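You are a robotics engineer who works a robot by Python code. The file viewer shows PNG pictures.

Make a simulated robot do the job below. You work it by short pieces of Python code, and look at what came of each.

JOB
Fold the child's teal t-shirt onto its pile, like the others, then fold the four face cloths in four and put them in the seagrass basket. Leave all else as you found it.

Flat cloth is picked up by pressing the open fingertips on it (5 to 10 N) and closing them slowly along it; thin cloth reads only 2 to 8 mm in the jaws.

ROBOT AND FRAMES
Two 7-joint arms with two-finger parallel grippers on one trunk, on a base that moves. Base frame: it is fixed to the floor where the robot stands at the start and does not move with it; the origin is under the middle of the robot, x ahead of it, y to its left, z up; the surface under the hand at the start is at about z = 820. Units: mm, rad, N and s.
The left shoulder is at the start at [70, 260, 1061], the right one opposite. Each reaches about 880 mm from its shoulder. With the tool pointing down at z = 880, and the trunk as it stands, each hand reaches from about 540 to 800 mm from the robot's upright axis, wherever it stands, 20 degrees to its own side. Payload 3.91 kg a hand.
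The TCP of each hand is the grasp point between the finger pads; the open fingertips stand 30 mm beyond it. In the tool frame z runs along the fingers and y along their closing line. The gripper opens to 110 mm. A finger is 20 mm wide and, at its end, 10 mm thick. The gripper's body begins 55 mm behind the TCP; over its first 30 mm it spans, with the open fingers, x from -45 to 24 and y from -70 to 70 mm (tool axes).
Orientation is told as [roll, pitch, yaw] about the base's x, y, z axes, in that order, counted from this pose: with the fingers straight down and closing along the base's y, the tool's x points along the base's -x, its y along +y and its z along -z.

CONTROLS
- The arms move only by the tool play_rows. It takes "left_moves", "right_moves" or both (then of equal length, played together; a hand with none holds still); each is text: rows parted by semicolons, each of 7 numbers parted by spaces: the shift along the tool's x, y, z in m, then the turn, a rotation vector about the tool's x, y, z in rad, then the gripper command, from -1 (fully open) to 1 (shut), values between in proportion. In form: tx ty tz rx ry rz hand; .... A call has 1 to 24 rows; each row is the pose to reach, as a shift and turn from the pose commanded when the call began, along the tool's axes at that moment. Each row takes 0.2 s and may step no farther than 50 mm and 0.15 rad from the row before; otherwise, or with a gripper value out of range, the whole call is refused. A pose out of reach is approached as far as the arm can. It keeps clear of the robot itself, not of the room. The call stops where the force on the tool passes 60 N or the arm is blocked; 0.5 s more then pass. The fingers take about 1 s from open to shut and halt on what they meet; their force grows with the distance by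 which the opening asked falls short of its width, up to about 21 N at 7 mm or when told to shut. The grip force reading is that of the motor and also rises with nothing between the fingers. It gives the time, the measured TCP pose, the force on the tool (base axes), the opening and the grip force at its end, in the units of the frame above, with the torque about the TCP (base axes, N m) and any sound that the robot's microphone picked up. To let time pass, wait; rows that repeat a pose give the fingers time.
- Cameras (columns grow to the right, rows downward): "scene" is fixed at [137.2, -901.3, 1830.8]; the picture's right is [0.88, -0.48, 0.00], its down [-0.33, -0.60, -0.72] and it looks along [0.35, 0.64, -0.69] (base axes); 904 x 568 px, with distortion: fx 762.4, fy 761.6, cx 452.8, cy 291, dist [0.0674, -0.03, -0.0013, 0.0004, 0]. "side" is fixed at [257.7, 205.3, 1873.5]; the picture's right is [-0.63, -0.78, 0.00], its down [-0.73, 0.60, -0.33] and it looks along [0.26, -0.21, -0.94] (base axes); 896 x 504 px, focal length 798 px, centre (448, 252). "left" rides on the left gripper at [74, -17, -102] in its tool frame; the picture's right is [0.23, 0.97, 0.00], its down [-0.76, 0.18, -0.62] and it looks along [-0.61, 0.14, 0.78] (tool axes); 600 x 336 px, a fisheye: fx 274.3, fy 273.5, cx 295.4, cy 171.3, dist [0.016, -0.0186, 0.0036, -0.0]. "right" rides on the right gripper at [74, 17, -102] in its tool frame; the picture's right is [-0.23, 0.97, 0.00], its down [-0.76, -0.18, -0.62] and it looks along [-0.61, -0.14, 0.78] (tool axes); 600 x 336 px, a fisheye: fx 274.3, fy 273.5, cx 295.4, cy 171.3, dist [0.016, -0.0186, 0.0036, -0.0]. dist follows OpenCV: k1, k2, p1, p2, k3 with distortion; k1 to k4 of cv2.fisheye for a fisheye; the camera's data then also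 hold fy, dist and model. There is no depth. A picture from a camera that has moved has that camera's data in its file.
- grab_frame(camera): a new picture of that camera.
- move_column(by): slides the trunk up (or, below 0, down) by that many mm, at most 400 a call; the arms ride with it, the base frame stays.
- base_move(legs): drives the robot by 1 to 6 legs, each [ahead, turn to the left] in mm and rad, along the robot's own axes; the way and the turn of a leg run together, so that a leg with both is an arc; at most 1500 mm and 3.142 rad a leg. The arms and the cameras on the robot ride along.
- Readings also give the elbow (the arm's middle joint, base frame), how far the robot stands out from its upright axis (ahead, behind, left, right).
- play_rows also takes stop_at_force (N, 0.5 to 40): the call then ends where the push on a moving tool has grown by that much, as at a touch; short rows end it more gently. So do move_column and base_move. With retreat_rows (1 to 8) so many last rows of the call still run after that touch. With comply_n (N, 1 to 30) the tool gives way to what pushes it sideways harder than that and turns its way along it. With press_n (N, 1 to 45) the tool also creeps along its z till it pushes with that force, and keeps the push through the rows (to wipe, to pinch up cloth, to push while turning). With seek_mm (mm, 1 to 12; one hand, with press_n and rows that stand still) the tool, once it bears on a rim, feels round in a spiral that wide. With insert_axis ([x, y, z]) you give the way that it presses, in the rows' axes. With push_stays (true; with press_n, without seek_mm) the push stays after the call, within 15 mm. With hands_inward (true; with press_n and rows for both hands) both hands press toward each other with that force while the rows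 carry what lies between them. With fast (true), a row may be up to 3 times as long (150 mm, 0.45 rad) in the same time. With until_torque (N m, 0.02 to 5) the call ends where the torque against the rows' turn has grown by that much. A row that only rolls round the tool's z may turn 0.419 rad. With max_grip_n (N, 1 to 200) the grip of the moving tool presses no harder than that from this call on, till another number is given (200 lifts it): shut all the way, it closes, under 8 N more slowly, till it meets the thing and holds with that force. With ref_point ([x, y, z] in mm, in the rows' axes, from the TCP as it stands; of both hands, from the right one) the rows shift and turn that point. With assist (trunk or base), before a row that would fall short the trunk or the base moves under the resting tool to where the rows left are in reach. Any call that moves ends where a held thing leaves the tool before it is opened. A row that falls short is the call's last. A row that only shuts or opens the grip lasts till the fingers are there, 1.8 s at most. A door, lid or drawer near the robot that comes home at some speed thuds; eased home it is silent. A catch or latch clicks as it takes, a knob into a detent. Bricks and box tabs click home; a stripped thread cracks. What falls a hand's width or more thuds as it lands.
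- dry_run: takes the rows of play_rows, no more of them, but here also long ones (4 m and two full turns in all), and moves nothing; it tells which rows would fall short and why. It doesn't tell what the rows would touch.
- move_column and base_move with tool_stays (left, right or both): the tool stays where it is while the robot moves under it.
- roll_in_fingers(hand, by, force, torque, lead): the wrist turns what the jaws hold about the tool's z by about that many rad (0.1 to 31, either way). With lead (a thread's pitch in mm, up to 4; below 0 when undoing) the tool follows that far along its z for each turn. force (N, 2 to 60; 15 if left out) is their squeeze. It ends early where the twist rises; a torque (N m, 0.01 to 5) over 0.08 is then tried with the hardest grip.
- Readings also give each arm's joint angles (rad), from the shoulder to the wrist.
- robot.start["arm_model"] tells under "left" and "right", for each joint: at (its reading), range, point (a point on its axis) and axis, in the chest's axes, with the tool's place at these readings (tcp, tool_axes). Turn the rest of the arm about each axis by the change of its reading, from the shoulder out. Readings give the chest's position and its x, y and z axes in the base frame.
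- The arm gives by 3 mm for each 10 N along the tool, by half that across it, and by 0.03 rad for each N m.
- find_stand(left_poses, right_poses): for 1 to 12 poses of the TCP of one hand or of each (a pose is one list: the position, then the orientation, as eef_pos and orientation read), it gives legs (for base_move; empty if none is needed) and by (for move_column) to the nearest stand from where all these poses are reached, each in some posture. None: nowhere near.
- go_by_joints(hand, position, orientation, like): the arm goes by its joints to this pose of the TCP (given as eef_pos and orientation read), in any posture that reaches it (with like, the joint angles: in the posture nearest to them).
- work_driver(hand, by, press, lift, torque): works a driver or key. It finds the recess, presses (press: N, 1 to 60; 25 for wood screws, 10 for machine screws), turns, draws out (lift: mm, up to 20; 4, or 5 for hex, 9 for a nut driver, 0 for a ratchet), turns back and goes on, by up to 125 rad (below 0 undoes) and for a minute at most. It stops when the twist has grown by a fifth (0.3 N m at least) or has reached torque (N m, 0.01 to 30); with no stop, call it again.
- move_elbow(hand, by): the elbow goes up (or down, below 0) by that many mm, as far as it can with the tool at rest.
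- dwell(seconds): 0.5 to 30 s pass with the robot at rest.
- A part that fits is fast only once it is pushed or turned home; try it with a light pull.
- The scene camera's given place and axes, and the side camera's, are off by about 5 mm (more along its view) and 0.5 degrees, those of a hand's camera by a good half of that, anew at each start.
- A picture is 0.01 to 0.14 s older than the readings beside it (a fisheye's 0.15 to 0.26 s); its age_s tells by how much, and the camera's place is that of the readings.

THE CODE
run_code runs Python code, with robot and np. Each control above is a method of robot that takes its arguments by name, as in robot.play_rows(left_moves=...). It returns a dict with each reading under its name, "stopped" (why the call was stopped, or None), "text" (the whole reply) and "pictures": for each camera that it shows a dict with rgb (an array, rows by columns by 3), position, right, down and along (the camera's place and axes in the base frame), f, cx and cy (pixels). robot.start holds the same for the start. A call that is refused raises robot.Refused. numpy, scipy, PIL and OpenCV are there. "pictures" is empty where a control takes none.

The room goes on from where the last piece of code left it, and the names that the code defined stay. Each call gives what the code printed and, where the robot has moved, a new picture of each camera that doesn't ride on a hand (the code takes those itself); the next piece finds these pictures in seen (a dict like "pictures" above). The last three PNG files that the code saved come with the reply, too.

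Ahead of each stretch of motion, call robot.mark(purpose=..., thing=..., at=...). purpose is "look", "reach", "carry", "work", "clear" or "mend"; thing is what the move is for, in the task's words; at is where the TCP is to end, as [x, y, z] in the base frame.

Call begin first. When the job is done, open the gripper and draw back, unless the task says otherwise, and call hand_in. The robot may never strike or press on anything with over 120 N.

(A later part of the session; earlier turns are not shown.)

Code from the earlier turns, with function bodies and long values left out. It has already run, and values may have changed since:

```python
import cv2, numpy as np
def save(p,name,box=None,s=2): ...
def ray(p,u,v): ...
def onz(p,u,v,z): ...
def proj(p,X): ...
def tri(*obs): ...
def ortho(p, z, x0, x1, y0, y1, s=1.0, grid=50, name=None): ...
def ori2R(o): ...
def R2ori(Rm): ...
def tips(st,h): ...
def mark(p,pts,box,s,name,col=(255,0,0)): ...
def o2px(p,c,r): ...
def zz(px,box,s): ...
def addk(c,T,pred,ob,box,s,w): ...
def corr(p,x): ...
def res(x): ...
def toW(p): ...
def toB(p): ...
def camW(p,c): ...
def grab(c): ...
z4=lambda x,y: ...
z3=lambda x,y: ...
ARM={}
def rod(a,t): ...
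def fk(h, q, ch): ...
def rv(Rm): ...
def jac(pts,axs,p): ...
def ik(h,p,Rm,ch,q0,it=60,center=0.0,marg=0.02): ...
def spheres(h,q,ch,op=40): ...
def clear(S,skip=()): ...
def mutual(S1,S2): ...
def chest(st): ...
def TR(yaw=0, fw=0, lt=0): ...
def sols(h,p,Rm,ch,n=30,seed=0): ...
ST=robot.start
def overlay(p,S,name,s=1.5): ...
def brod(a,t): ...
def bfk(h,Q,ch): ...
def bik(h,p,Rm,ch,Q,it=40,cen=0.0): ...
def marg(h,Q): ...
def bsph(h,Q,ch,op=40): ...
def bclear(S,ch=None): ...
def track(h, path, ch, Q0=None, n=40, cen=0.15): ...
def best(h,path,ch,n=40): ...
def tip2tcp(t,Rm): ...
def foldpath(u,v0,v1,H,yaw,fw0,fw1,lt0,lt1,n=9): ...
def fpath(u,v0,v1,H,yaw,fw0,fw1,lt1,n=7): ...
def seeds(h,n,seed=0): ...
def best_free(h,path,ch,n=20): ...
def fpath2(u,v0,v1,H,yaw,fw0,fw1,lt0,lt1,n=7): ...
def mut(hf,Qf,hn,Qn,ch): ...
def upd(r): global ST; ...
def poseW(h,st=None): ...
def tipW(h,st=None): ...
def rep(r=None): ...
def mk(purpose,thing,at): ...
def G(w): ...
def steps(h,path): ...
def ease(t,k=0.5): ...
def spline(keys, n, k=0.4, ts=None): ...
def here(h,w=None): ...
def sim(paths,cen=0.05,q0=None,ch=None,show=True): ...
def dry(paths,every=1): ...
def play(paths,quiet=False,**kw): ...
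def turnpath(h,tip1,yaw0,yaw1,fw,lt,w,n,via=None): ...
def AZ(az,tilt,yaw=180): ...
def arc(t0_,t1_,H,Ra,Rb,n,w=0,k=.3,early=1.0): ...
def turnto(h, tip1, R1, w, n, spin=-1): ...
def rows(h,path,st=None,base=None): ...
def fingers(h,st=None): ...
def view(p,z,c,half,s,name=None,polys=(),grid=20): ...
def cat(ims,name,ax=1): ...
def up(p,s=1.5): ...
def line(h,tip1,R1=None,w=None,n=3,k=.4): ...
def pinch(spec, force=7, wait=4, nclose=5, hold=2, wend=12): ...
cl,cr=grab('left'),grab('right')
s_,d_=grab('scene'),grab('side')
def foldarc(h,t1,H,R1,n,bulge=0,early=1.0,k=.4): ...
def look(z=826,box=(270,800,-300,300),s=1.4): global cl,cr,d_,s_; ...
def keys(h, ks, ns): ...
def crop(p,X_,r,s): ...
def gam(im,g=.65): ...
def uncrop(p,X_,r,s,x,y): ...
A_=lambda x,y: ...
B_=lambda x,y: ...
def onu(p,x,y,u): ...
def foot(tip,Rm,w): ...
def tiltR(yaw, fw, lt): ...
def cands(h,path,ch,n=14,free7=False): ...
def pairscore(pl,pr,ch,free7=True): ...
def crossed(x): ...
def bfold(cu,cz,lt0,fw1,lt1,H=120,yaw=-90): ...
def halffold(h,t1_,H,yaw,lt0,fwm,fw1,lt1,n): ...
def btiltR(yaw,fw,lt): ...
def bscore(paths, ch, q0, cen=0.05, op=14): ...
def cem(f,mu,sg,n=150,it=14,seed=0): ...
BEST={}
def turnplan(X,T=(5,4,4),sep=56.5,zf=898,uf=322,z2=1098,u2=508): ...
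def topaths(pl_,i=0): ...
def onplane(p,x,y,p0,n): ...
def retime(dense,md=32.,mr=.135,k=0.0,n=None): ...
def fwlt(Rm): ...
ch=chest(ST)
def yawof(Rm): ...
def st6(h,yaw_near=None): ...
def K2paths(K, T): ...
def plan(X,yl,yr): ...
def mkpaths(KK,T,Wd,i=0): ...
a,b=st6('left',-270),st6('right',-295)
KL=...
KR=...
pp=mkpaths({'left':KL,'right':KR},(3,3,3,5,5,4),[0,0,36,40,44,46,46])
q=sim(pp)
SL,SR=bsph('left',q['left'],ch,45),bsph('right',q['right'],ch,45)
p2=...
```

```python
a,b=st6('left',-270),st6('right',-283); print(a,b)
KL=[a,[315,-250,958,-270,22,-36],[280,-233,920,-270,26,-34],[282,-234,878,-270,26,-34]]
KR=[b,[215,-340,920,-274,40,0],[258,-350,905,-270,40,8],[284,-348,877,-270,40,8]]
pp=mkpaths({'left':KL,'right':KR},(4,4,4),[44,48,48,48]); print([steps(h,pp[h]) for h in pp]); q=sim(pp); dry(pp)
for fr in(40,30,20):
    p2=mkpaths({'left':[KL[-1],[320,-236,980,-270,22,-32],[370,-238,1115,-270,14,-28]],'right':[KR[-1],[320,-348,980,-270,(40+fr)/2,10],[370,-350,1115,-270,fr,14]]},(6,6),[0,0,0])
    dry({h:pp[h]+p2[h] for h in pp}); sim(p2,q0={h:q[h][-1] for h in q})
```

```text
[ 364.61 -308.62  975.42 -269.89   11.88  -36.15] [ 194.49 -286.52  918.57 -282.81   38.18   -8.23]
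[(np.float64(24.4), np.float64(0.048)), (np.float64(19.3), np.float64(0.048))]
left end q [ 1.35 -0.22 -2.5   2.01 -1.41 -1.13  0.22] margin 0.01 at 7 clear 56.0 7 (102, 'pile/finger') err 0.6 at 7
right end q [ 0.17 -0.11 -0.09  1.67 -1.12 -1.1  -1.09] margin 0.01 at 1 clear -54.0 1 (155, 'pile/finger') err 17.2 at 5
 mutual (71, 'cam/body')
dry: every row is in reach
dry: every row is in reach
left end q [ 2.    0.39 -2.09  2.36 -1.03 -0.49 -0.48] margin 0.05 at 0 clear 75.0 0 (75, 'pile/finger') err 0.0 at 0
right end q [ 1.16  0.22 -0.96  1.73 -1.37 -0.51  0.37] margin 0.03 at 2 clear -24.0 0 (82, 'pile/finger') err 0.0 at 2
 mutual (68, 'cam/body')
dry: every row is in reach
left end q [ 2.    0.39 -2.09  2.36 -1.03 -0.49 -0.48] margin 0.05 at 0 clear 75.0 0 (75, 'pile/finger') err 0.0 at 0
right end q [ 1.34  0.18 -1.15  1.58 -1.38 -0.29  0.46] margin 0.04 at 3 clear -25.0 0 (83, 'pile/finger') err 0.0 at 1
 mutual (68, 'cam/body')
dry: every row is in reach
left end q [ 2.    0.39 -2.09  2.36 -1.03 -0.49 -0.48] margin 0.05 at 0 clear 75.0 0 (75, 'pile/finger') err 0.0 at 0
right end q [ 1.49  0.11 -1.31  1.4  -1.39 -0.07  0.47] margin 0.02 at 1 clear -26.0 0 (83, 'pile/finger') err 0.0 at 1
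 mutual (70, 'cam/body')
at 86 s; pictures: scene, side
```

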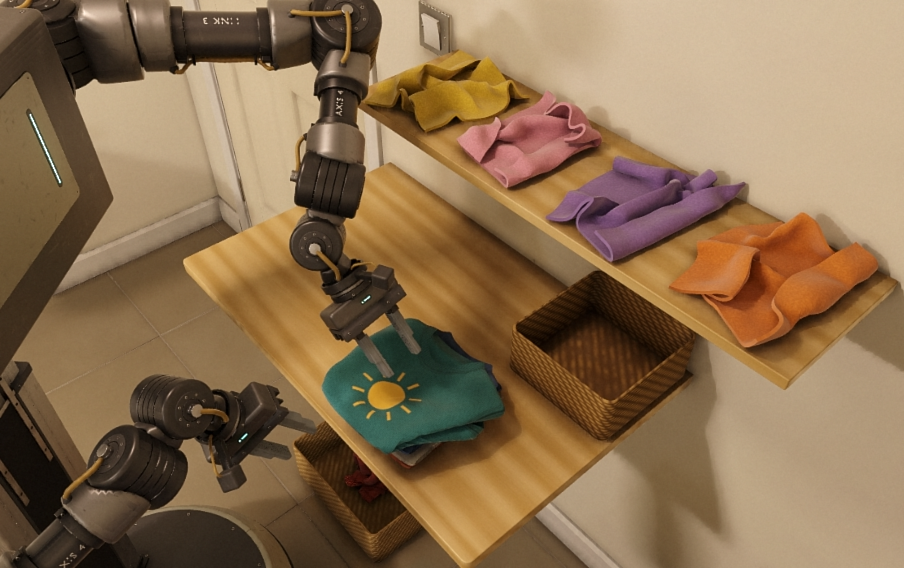

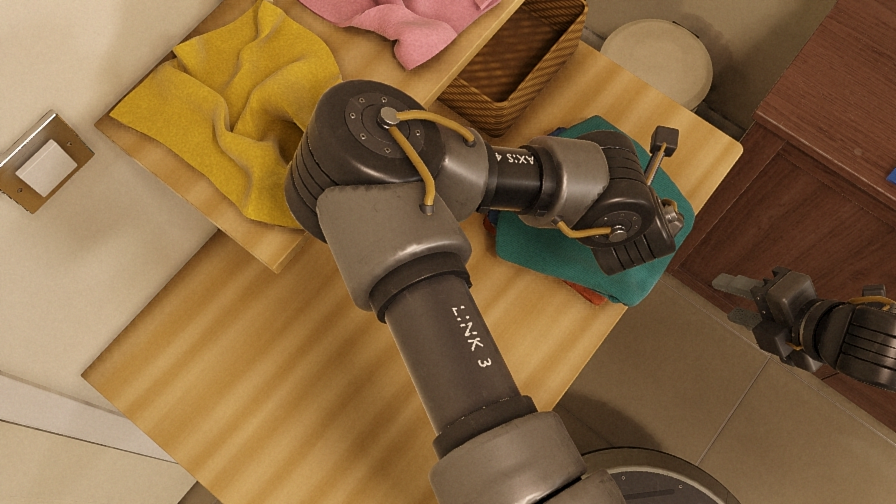

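```python
ch=chest(ST); qh={h:np.array(ST[h+'_joint angles']) for h in ARM}
def plan(X):
    N=len(X); KL=np.zeros((N,5,6)); KR=np.zeros((N,5,6)); KL[:,0]=a; KR[:,0]=b
    KL[:,1,:3]=[285,-235,925]; KR[:,1,:3]=[262,-348,910]; KL[:,2,:3]=[282,-234,878]; KR[:,2,:3]=[284,-348,877]
    KL[:,3,:3]=[320,-235,985]; KR[:,3,:3]=[320,-349,985]; KL[:,4,:3]=[370,-236,1115]; KR[:,4,:3]=[370,-350,1115]
    for K,o in((KL,0),(KR,4)):
        K[:,1:,3]=-270; K[:,1,4:]=X[:,o:o+2]; K[:,2,4:]=X[:,o:o+2]; K[:,4,4:]=X[:,o+2:o+4]; K[:,3,4:]=(X[:,o:o+2]+X[:,o+2:o+4])/2
    return {'left':KL,'right':KR}
def f(Xs):
    s,_=bscore(K2paths(plan(Xs),(5,2,3,3)),ch,qh,op=40,cen=.01)
    return np.minimum(s,.4).min(1)+.1*np.minimum(s,.5).mean(1)-np.maximum(20-Xs[:,[0,4]],0).sum(1)/50-np.maximum(np.abs(Xs)-48,0).sum(1)/100,s
bb=cem(f,[24,-38,14,-28,48,0,40,0],[8]*8,it=14); print(bb)
pa=mkpaths(plan(bb[1][None]),(8,4,6,6),[44,48,48,0,0]); q=sim(pa,cen=.01); dry(pa); print(q['right'][::3]); print(q['left'][::3])
```

```text
(np.float64(0.4157259791764296), array([ 18.51, -34.51,   7.79, -20.15,  48.15, -23.12,  47.03,  26.21]), array([0.4 , 0.64, 0.56, 0.71, 0.45]))
left end q [ 1.96  0.44 -1.99  2.26 -1.08 -0.24 -0.59] margin 0.19 at 6 clear 65.0 12 (63, 'pile/finger') err 0.0 at 7
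right end q [ 1.08  0.31 -0.95  1.75 -1.16 -0.38  0.24] margin 0.3 at 23 clear 66.0 0 (154, 'pile/finger') err 0.0 at 0
 mutual (43, 'body/body')
dry: every row is in reach
[[ 0.38  0.45 -1.23  2.15 -0.05 -1.31 -0.76]
 [ 0.75  0.46 -1.78  2.06  0.49 -1.24 -0.92]
 [ 0.8   0.43 -1.83  1.97  0.56 -1.19 -0.98]
 [ 0.77  0.4  -1.78  1.87  0.47 -1.13 -0.93]
 [ 0.75  0.37 -1.71  1.8   0.35 -1.08 -0.86]
 [ 0.71  0.41 -1.3   1.9  -0.37 -1.   -0.47]
 [ 0.83  0.38 -1.08  1.91 -0.9  -0.81 -0.04]
 [ 0.98  0.34 -1.    1.84 -1.09 -0.56  0.17]]
[[ 1.52  0.37 -2.1   2.08 -0.73 -0.88 -0.93]
 [ 1.49  0.21 -2.17  2.19 -1.03 -1.06 -0.51]
 [ 1.44  0.04 -2.26  2.2  -1.27 -1.14 -0.12]
 [ 1.36  0.08 -2.29  2.11 -1.07 -1.2  -0.36]
 [ 1.35  0.11 -2.32  2.08 -0.9  -1.2  -0.53]
 [ 1.49  0.17 -2.21  2.2  -1.08 -1.01 -0.4 ]
 [ 1.68  0.26 -2.12  2.28 -1.09 -0.74 -0.43]
 [ 1.85  0.37 -2.04  2.29 -1.07 -0.45 -0.52]]
at 86 s; pictures: scene, side
```

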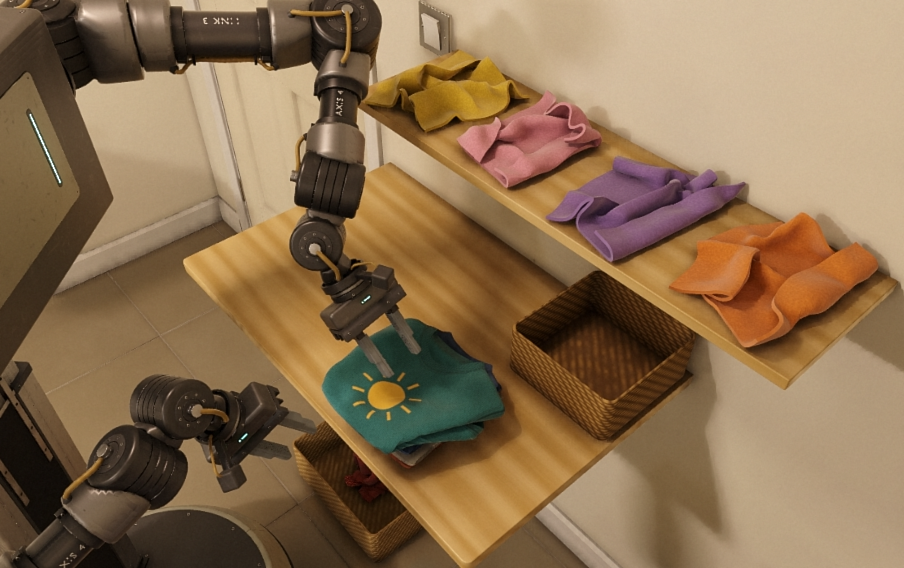

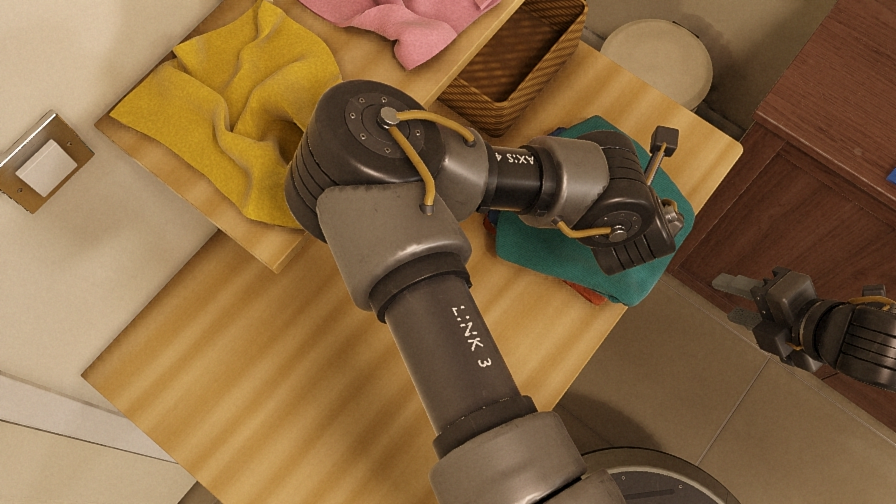

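```python
KK=plan(bb[1][None]); KK['left'][0,2,:3]=[279,-234,881]; KK['right'][0,2,:3]=[286,-348,876]
pa=mkpaths({h:KK[h][:,:3] for h in KK},(7,4),[44,48,48])
for h in pa: t,Rm,w=pa[h][-1]; pa[h]+=[(t,Rm,w_) for w_ in(36,24,14,0,0,0)]
mk('mend','teal t-shirt',[275,-290,900])
r=play(pa); look(z=890,box=(230,600,-500,-100),s=2)
```

```text
t 91.7 stopped None chest [ -68.     7.6 1360.3] -44.8
  left tip [ 279.1 -234.1  881. ] z [ 0.27 -0.54 -0.8 ] y [-0.96 -0.08 -0.27] op 0.0 gf 14.9 F [ 0.2 -0.4  0.3] q [ 1.31  0.12 -2.28  2.07 -0.98 -1.22 -0.51] (62, 'shelf/elbow')
  right tip [ 285.8 -348.8  875.7] z [ 0.72 -0.27 -0.64] y [-0.69 -0.12 -0.72] op 0.0 gf 14.6 F [-0.2 -0.3 -0.2] q [ 0.68  0.37 -1.67  1.78  0.43 -1.07 -0.99] (67, 'pile/finger')
at 92 s; pictures: scene, side, a.png, b.png
```

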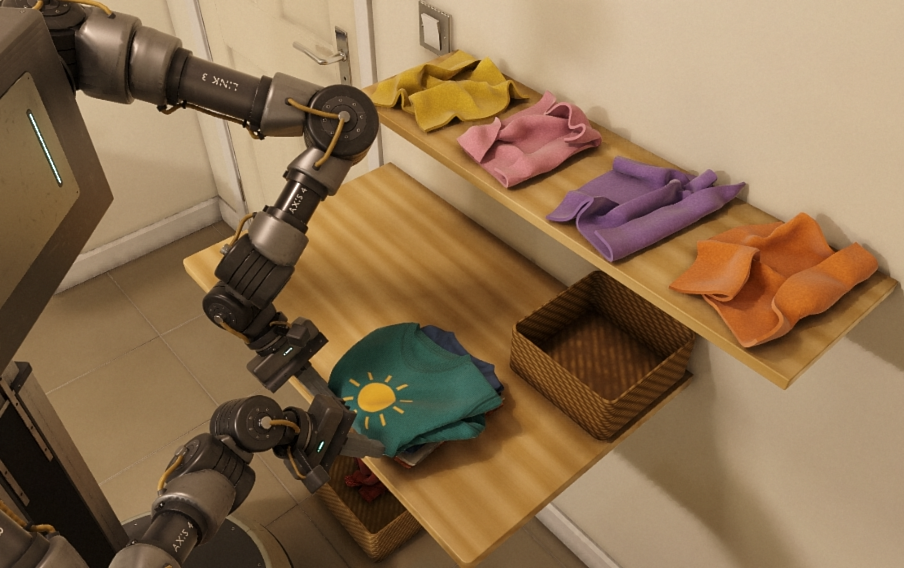

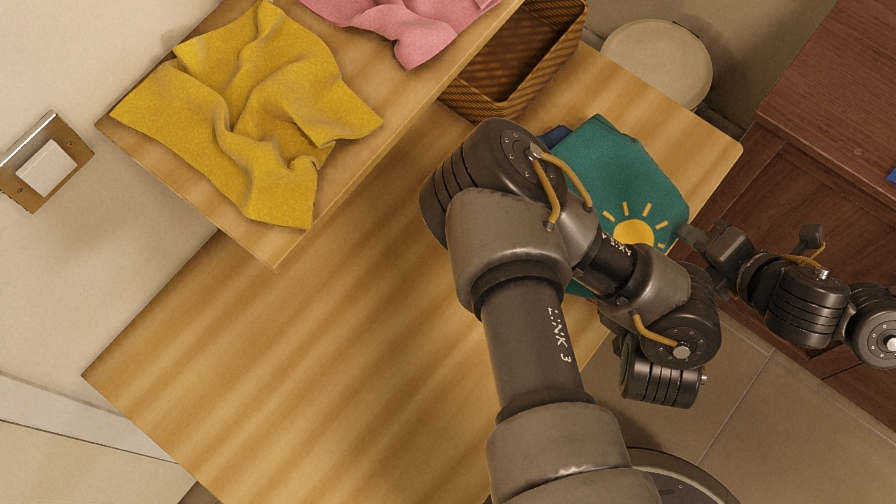

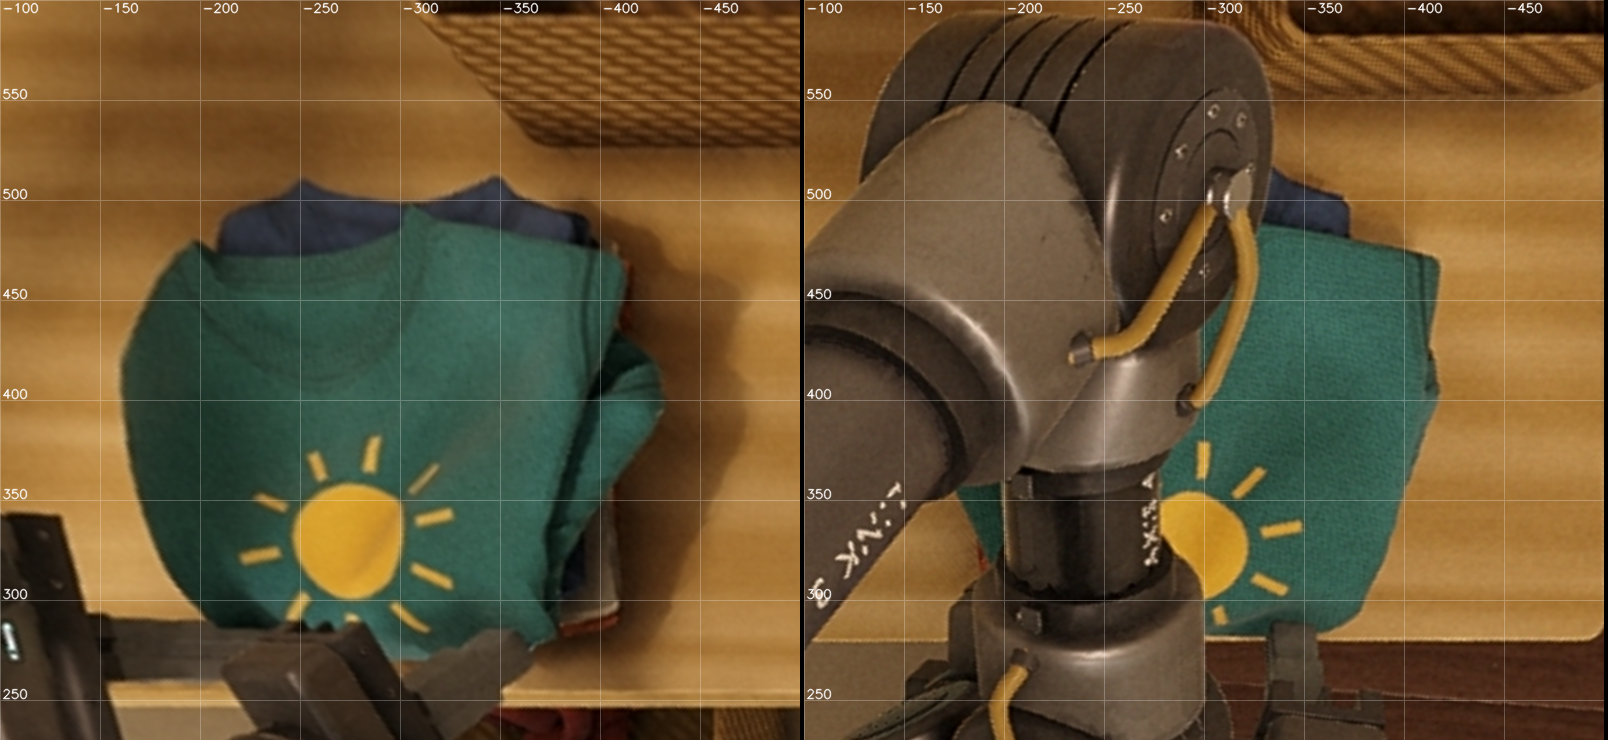

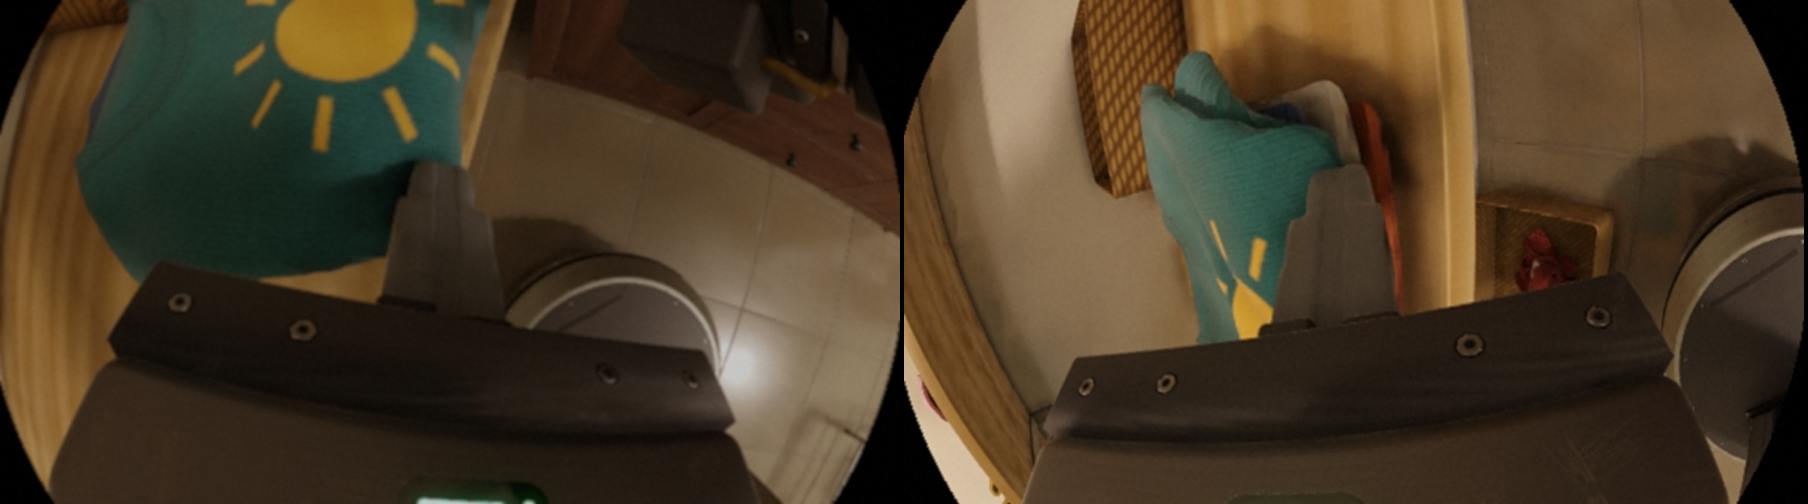

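```python
ch=chest(ST); qh={h:np.array(ST[h+'_joint angles']) for h in ARM}
cat([gam(crop(s_,[330,-290,890],90,4.5)),gam(cv2.resize(cl['rgb'],None,fx=1.6,fy=1.6))],'a.png')
a,b=st6('left',-270),st6('right',-270)
def az6(az,ti):
    t=np.tan(np.radians(ti)); return np.degrees(np.arctan(t*np.cos(np.radians(az)))),np.degrees(np.arctan(t*np.sin(np.radians(az))))
def plan(X,kl,kr):
    N=len(X); KL=np.zeros((N,5,6)); KR=np.zeros((N,5,6)); KL[:,0]=a; KR[:,0]=b
    KL[:,1,:3]=[305,-236,925]; KR[:,1,:3]=[305,-345,925]; KL[:,2,:3]=[322,-236,885]; KR[:,2,:3]=[322,-345,885]
    KL[:,3,:3]=[340,-235,985]; KR[:,3,:3]=[340,-345,985]; KL[:,4,:3]=[370,-236,1150]; KR[:,4,:3]=[370,-345,1150]
    for K,o,k in((KL,0,kl),(KR,4,kr)):
        fw,lt=az6(X[:,o],X[:,o+1]); K[:,1:,3]=(X[:,o]+k)[:,None]
        for j in(1,2): K[:,j,4]=fw; K[:,j,5]=lt
        K[:,4,4:]=X[:,o+2:o+4]; K[:,3,4:]=(K[:,2,4:]+X[:,o+2:o+4])/2
    return {'left':KL,'right':KR}
for kl,kr,m in((-180,-180,[-80,28,8,-20,-30,30,40,20]),(-180,-360,[-80,28,8,-20,40,30,40,20])):
    def f(Xs):
        s,_=bscore(K2paths(plan(Xs,kl,kr),(6,2,3,3)),ch,qh,op=36,cen=.01)
        return np.minimum(s,.35).min(1)+.1*np.minimum(s,.5).mean(1)-np.maximum(np.abs(Xs[:,[1,5]])-28,0).sum(1)/50-np.maximum(np.abs(Xs[:,[2,3,6,7]])-45,0).sum(1)/100,s
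    bb=cem(f,m,[15,5,8,8,25,5,8,8],it=14); print(bb); BEST[kl,kr]=bb
    pa=mkpaths(plan(bb[1][None],kl,kr),(10,3,5,6),[0,36,36,0,0]); q=sim(pa,cen=.01); dry(pa); print(q['right'][12],q['left'][12])
```

```text
(np.float64(0.39973111405317985), array([-96.31,  24.05,  -7.26, -19.1 ,  44.54,  27.87,  42.76,  28.63]), array([0.5 , 0.5 , 0.9 , 0.71, 0.49]))
left end q [ 2.06  0.57 -2.04  2.14 -0.86  0.1  -0.89] margin 0.27 at 0 clear 42.0 12 (42, 'shelf/elbow') err 0.0 at 1
right end q [ 1.38  0.36 -1.27  1.73 -0.99 -0.13 -1.89] margin 0.44 at 7 clear 71.0 12 (62, 'pile/finger') err 0.0 at 2
 mutual (47, 'cam/body')
dry: every row is in reach
[ 1.12  0.22 -1.55  1.31 -0.95 -0.13 -2.2 ] [ 1.42  0.43 -2.23  1.97 -0.51 -0.58 -1.21]
(np.float64(0.355682697338494), array([-97.46,  22.18,   2.59, -15.48,  37.81,  26.28,  44.76,  29.56]), array([0.52, 0.53, 0.31, 0.31, 0.51]))
left end q [ 2.09  0.44 -2.03  2.18 -0.99  0.02 -0.79] margin 0.28 at 0 clear 45.0 12 (45, 'shelf/elbow') err 0.0 at 0
right end q [ 1.09  0.22 -0.76  1.69 -1.39 -0.34  1.2 ] margin 0.02 at 8 clear 36.0 3 (97, 'pile/finger') err 0.0 at 3
 mutual (49, 'cam/body')
dry: every row is in reach
[ 0.84  0.14 -0.96  1.27 -1.29 -0.56  0.79] [ 1.43  0.41 -2.22  1.96 -0.56 -0.54 -1.19]
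at 92 s; pictures: scene, side, a.png
```

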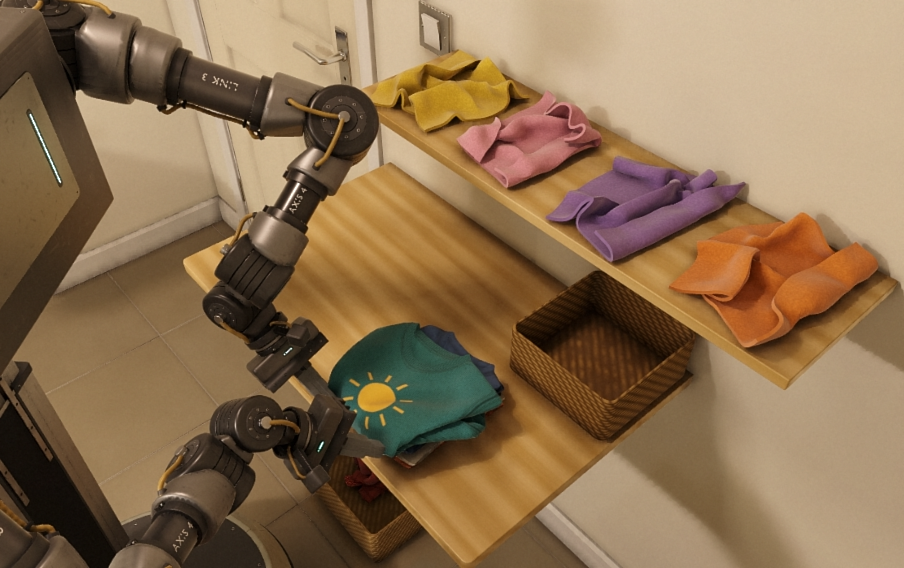

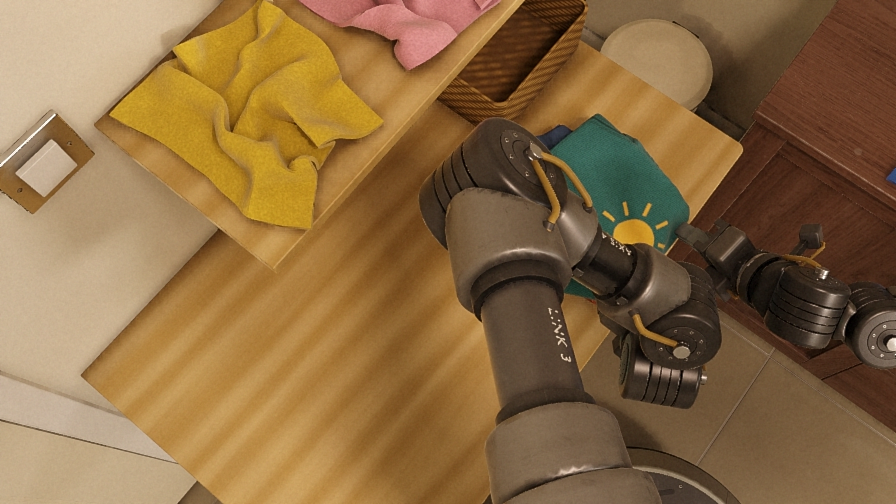

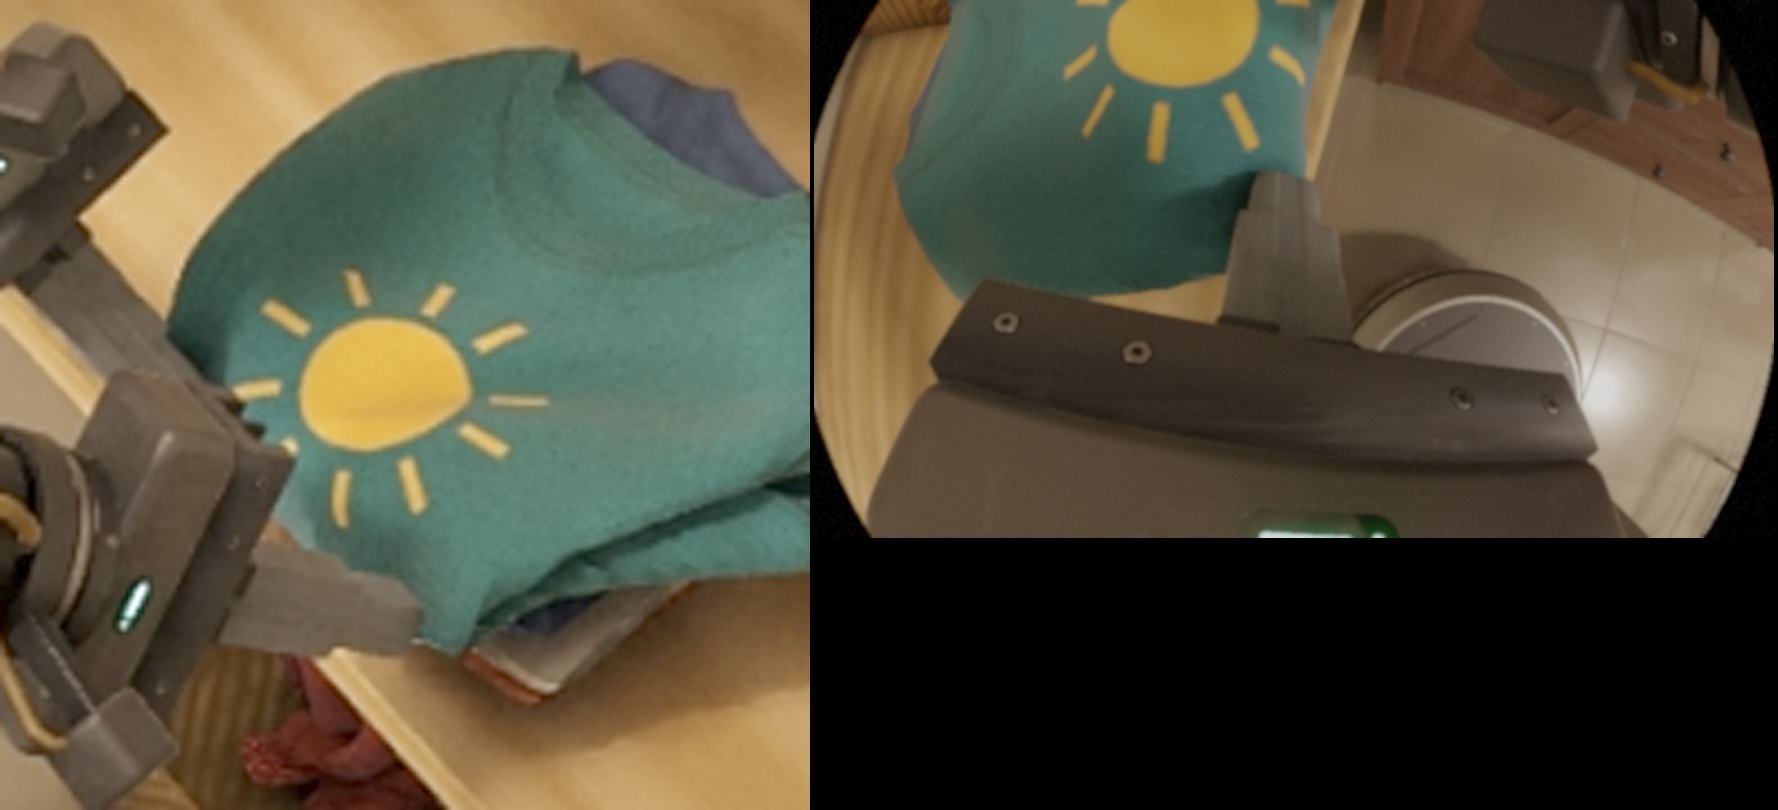

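```python
fl,fr=az6(-96,24),az6(45,27)
KL=[a,[272,-232,905,-272,14,-33],[308,-233,932,-276,*fl],[322,-234,905,-276,*fl]]
KR=[b,[268,-346,900,-255,45,-12],[305,-342,940,-160,*az6(35,30)],[328,-340,907,-135,*fr]]
dense=mkpaths({'left':KL,'right':KR},(80,300,100),[0,4,34,34]); pp=retime(dense,md=20,mr=.14,k=0)
print(len(pp['left']),[steps(h,pp[h]) for h in pp]); sim(pp,cen=.01); dry(pp)
for h in pp: pp[h]=[(t,Rm,0 if w<14 else w) for t,Rm,w in pp[h]]
mk('mend','teal t-shirt',[320,-290,930])
r=play(pp); look(z=890,box=(230,600,-500,-100),s=2)
```

```text
17 [(np.float64(15.5), np.float64(0.036)), (np.float64(19.4), np.float64(0.139))]
left end q [ 1.43  0.46 -2.15  2.02 -0.62 -0.59 -1.17] margin 0.32 at 0 clear 42.0 16 (42, 'shelf/elbow') err 0.0 at 0
right end q [ 1.22  0.2  -1.66  1.36 -0.92 -0.08 -2.08] margin 0.51 at 13 clear 92.0 16 (84, 'pile/finger') err 0.0 at 4
 mutual (46, 'cam/cam')
dry: every row is in reach
t 96.0 stopped None chest [ -67.4    7.7 1361.1] -44.8
  left tip [ 322.8 -234.3  904.9] z [-0.04 -0.41 -0.91] y [-0.99  0.1  -0.  ] op 33.5 gf 0.0 F [ 0.7 -0.7  0.7] q [ 1.4   0.48 -2.1   2.02 -0.64 -0.6  -1.19] (34, 'shelf/elbow')
  right tip [ 329.1 -340.   906.9] z [ 0.32  0.32 -0.89] y [ 0.71 -0.7   0.  ] op 31.9 gf 0.0 F [ 0.1 -0.3 -0.2] q [ 1.23  0.2  -1.67  1.36 -0.9  -0.08 -2.08] (84, 'pile/finger')
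at 96 s; pictures: scene, side, a.png, b.png
```

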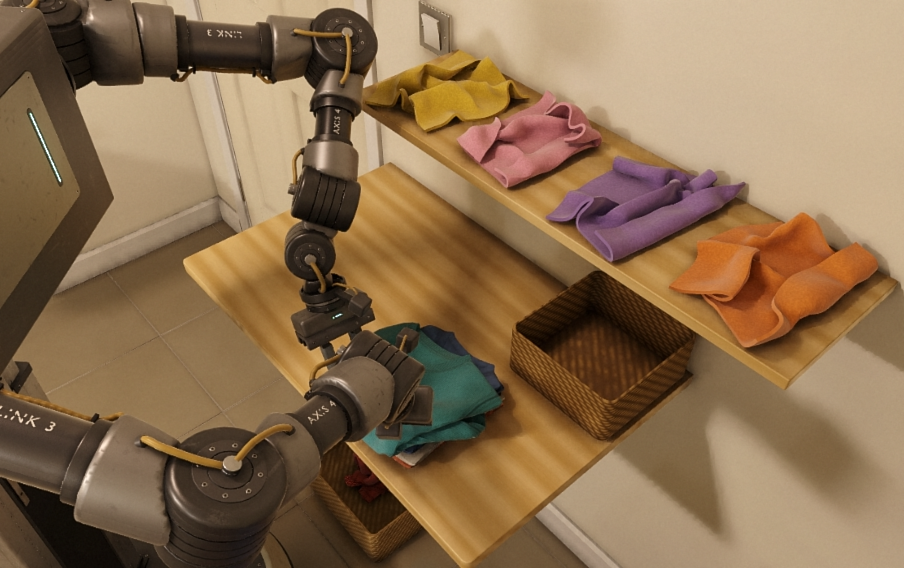

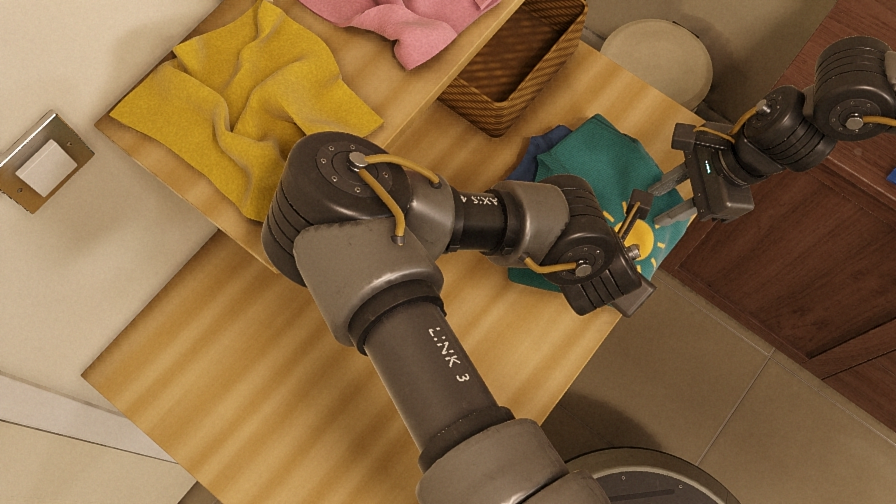

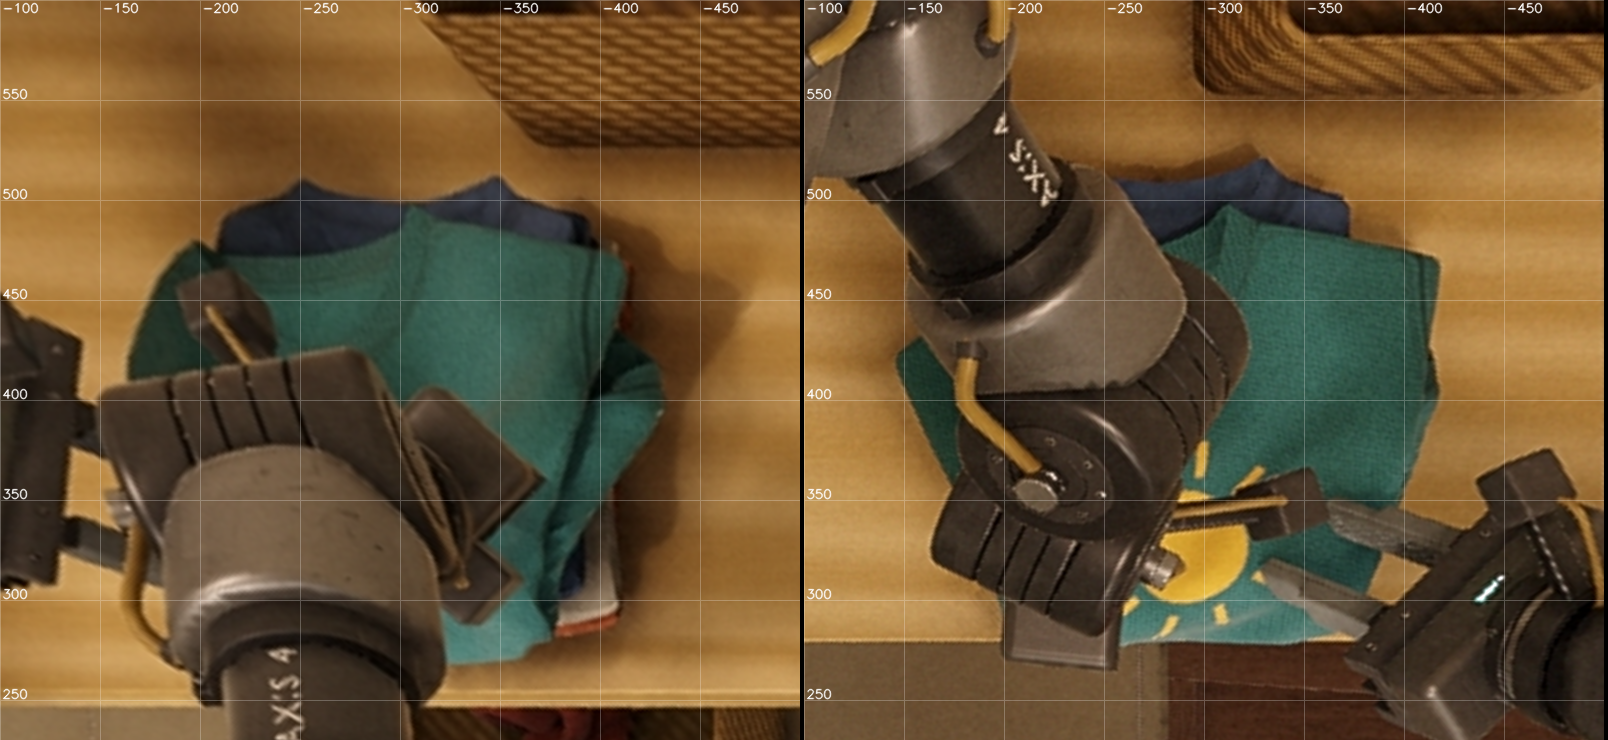

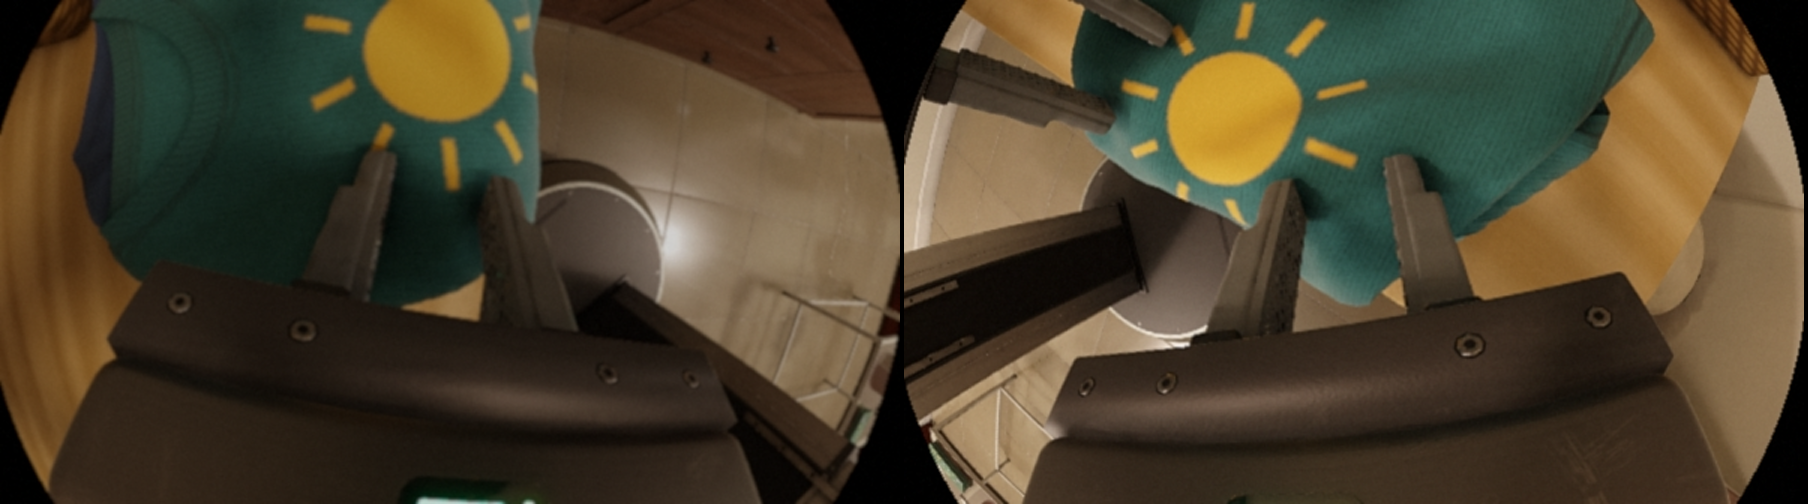

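```python
print(toW(ST['left_elbow']))
pl=line('left',tipW('left')+[0,2,-12],None,34,2); pr=line('right',tipW('right')+[-2,-2,-12],None,34,2)
sim({'left':line('left',tipW('left')+[0,-4,-24],None,34,3)},cen=.01)
play({'left':pl,'right':pr})
r=pinch({'left':0,'right':0},force=5,wait=5); look(z=890,box=(230,600,-500,-100),s=2)
```

```text
[ 513.08   11.48 1285.  ]
left end q [ 1.34  0.47 -2.11  1.95 -0.59 -0.6  -1.26] margin 0.46 at 2 clear 21.0 2 (21, 'shelf/elbow') err 0.0 at 0
t 97.0 stopped None chest [ -68.5    8.  1361.3] -44.8
  left tip [ 321.6 -232.5  894.7] z [-0.04 -0.41 -0.91] y [-0.99  0.11 -0.  ] op 33.5 gf 0.0 F [ 0.5 -1.8  5.8] q [ 1.37  0.49 -2.1   2.   -0.62 -0.61 -1.23] (27, 'shelf/elbow')
  right tip [ 326.6 -341.5  896.3] z [ 0.33  0.32 -0.89] y [ 0.71 -0.7   0.01] op 32.0 gf 0.4 F [1.1 0.5 3.2] q [ 1.21  0.2  -1.68  1.34 -0.88 -0.08 -2.11] (73, 'pile/finger')
t 105.4 stopped None chest [ -68.9    8.3 1361.1] -44.8
  left tip [ 321.6 -232.2  894.9] z [-0.04 -0.41 -0.91] y [-0.99  0.1  -0.  ] op 3.2 gf 3.8 F [ 0.2 -0.8  5.7] q [ 1.37  0.49 -2.1   2.   -0.62 -0.6  -1.23] (27, 'shelf/elbow')
  right tip [ 327.  -340.7  895.3] z [ 0.32  0.32 -0.89] y [ 0.71 -0.71  0.  ] op 2.5 gf 4.6 F [ 0.1 -0.4  5.9] q [ 1.21  0.19 -1.68  1.33 -0.89 -0.08 -2.1 ] (72, 'pile/finger')
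at 106 s; pictures: scene, side, a.png, b.png
```

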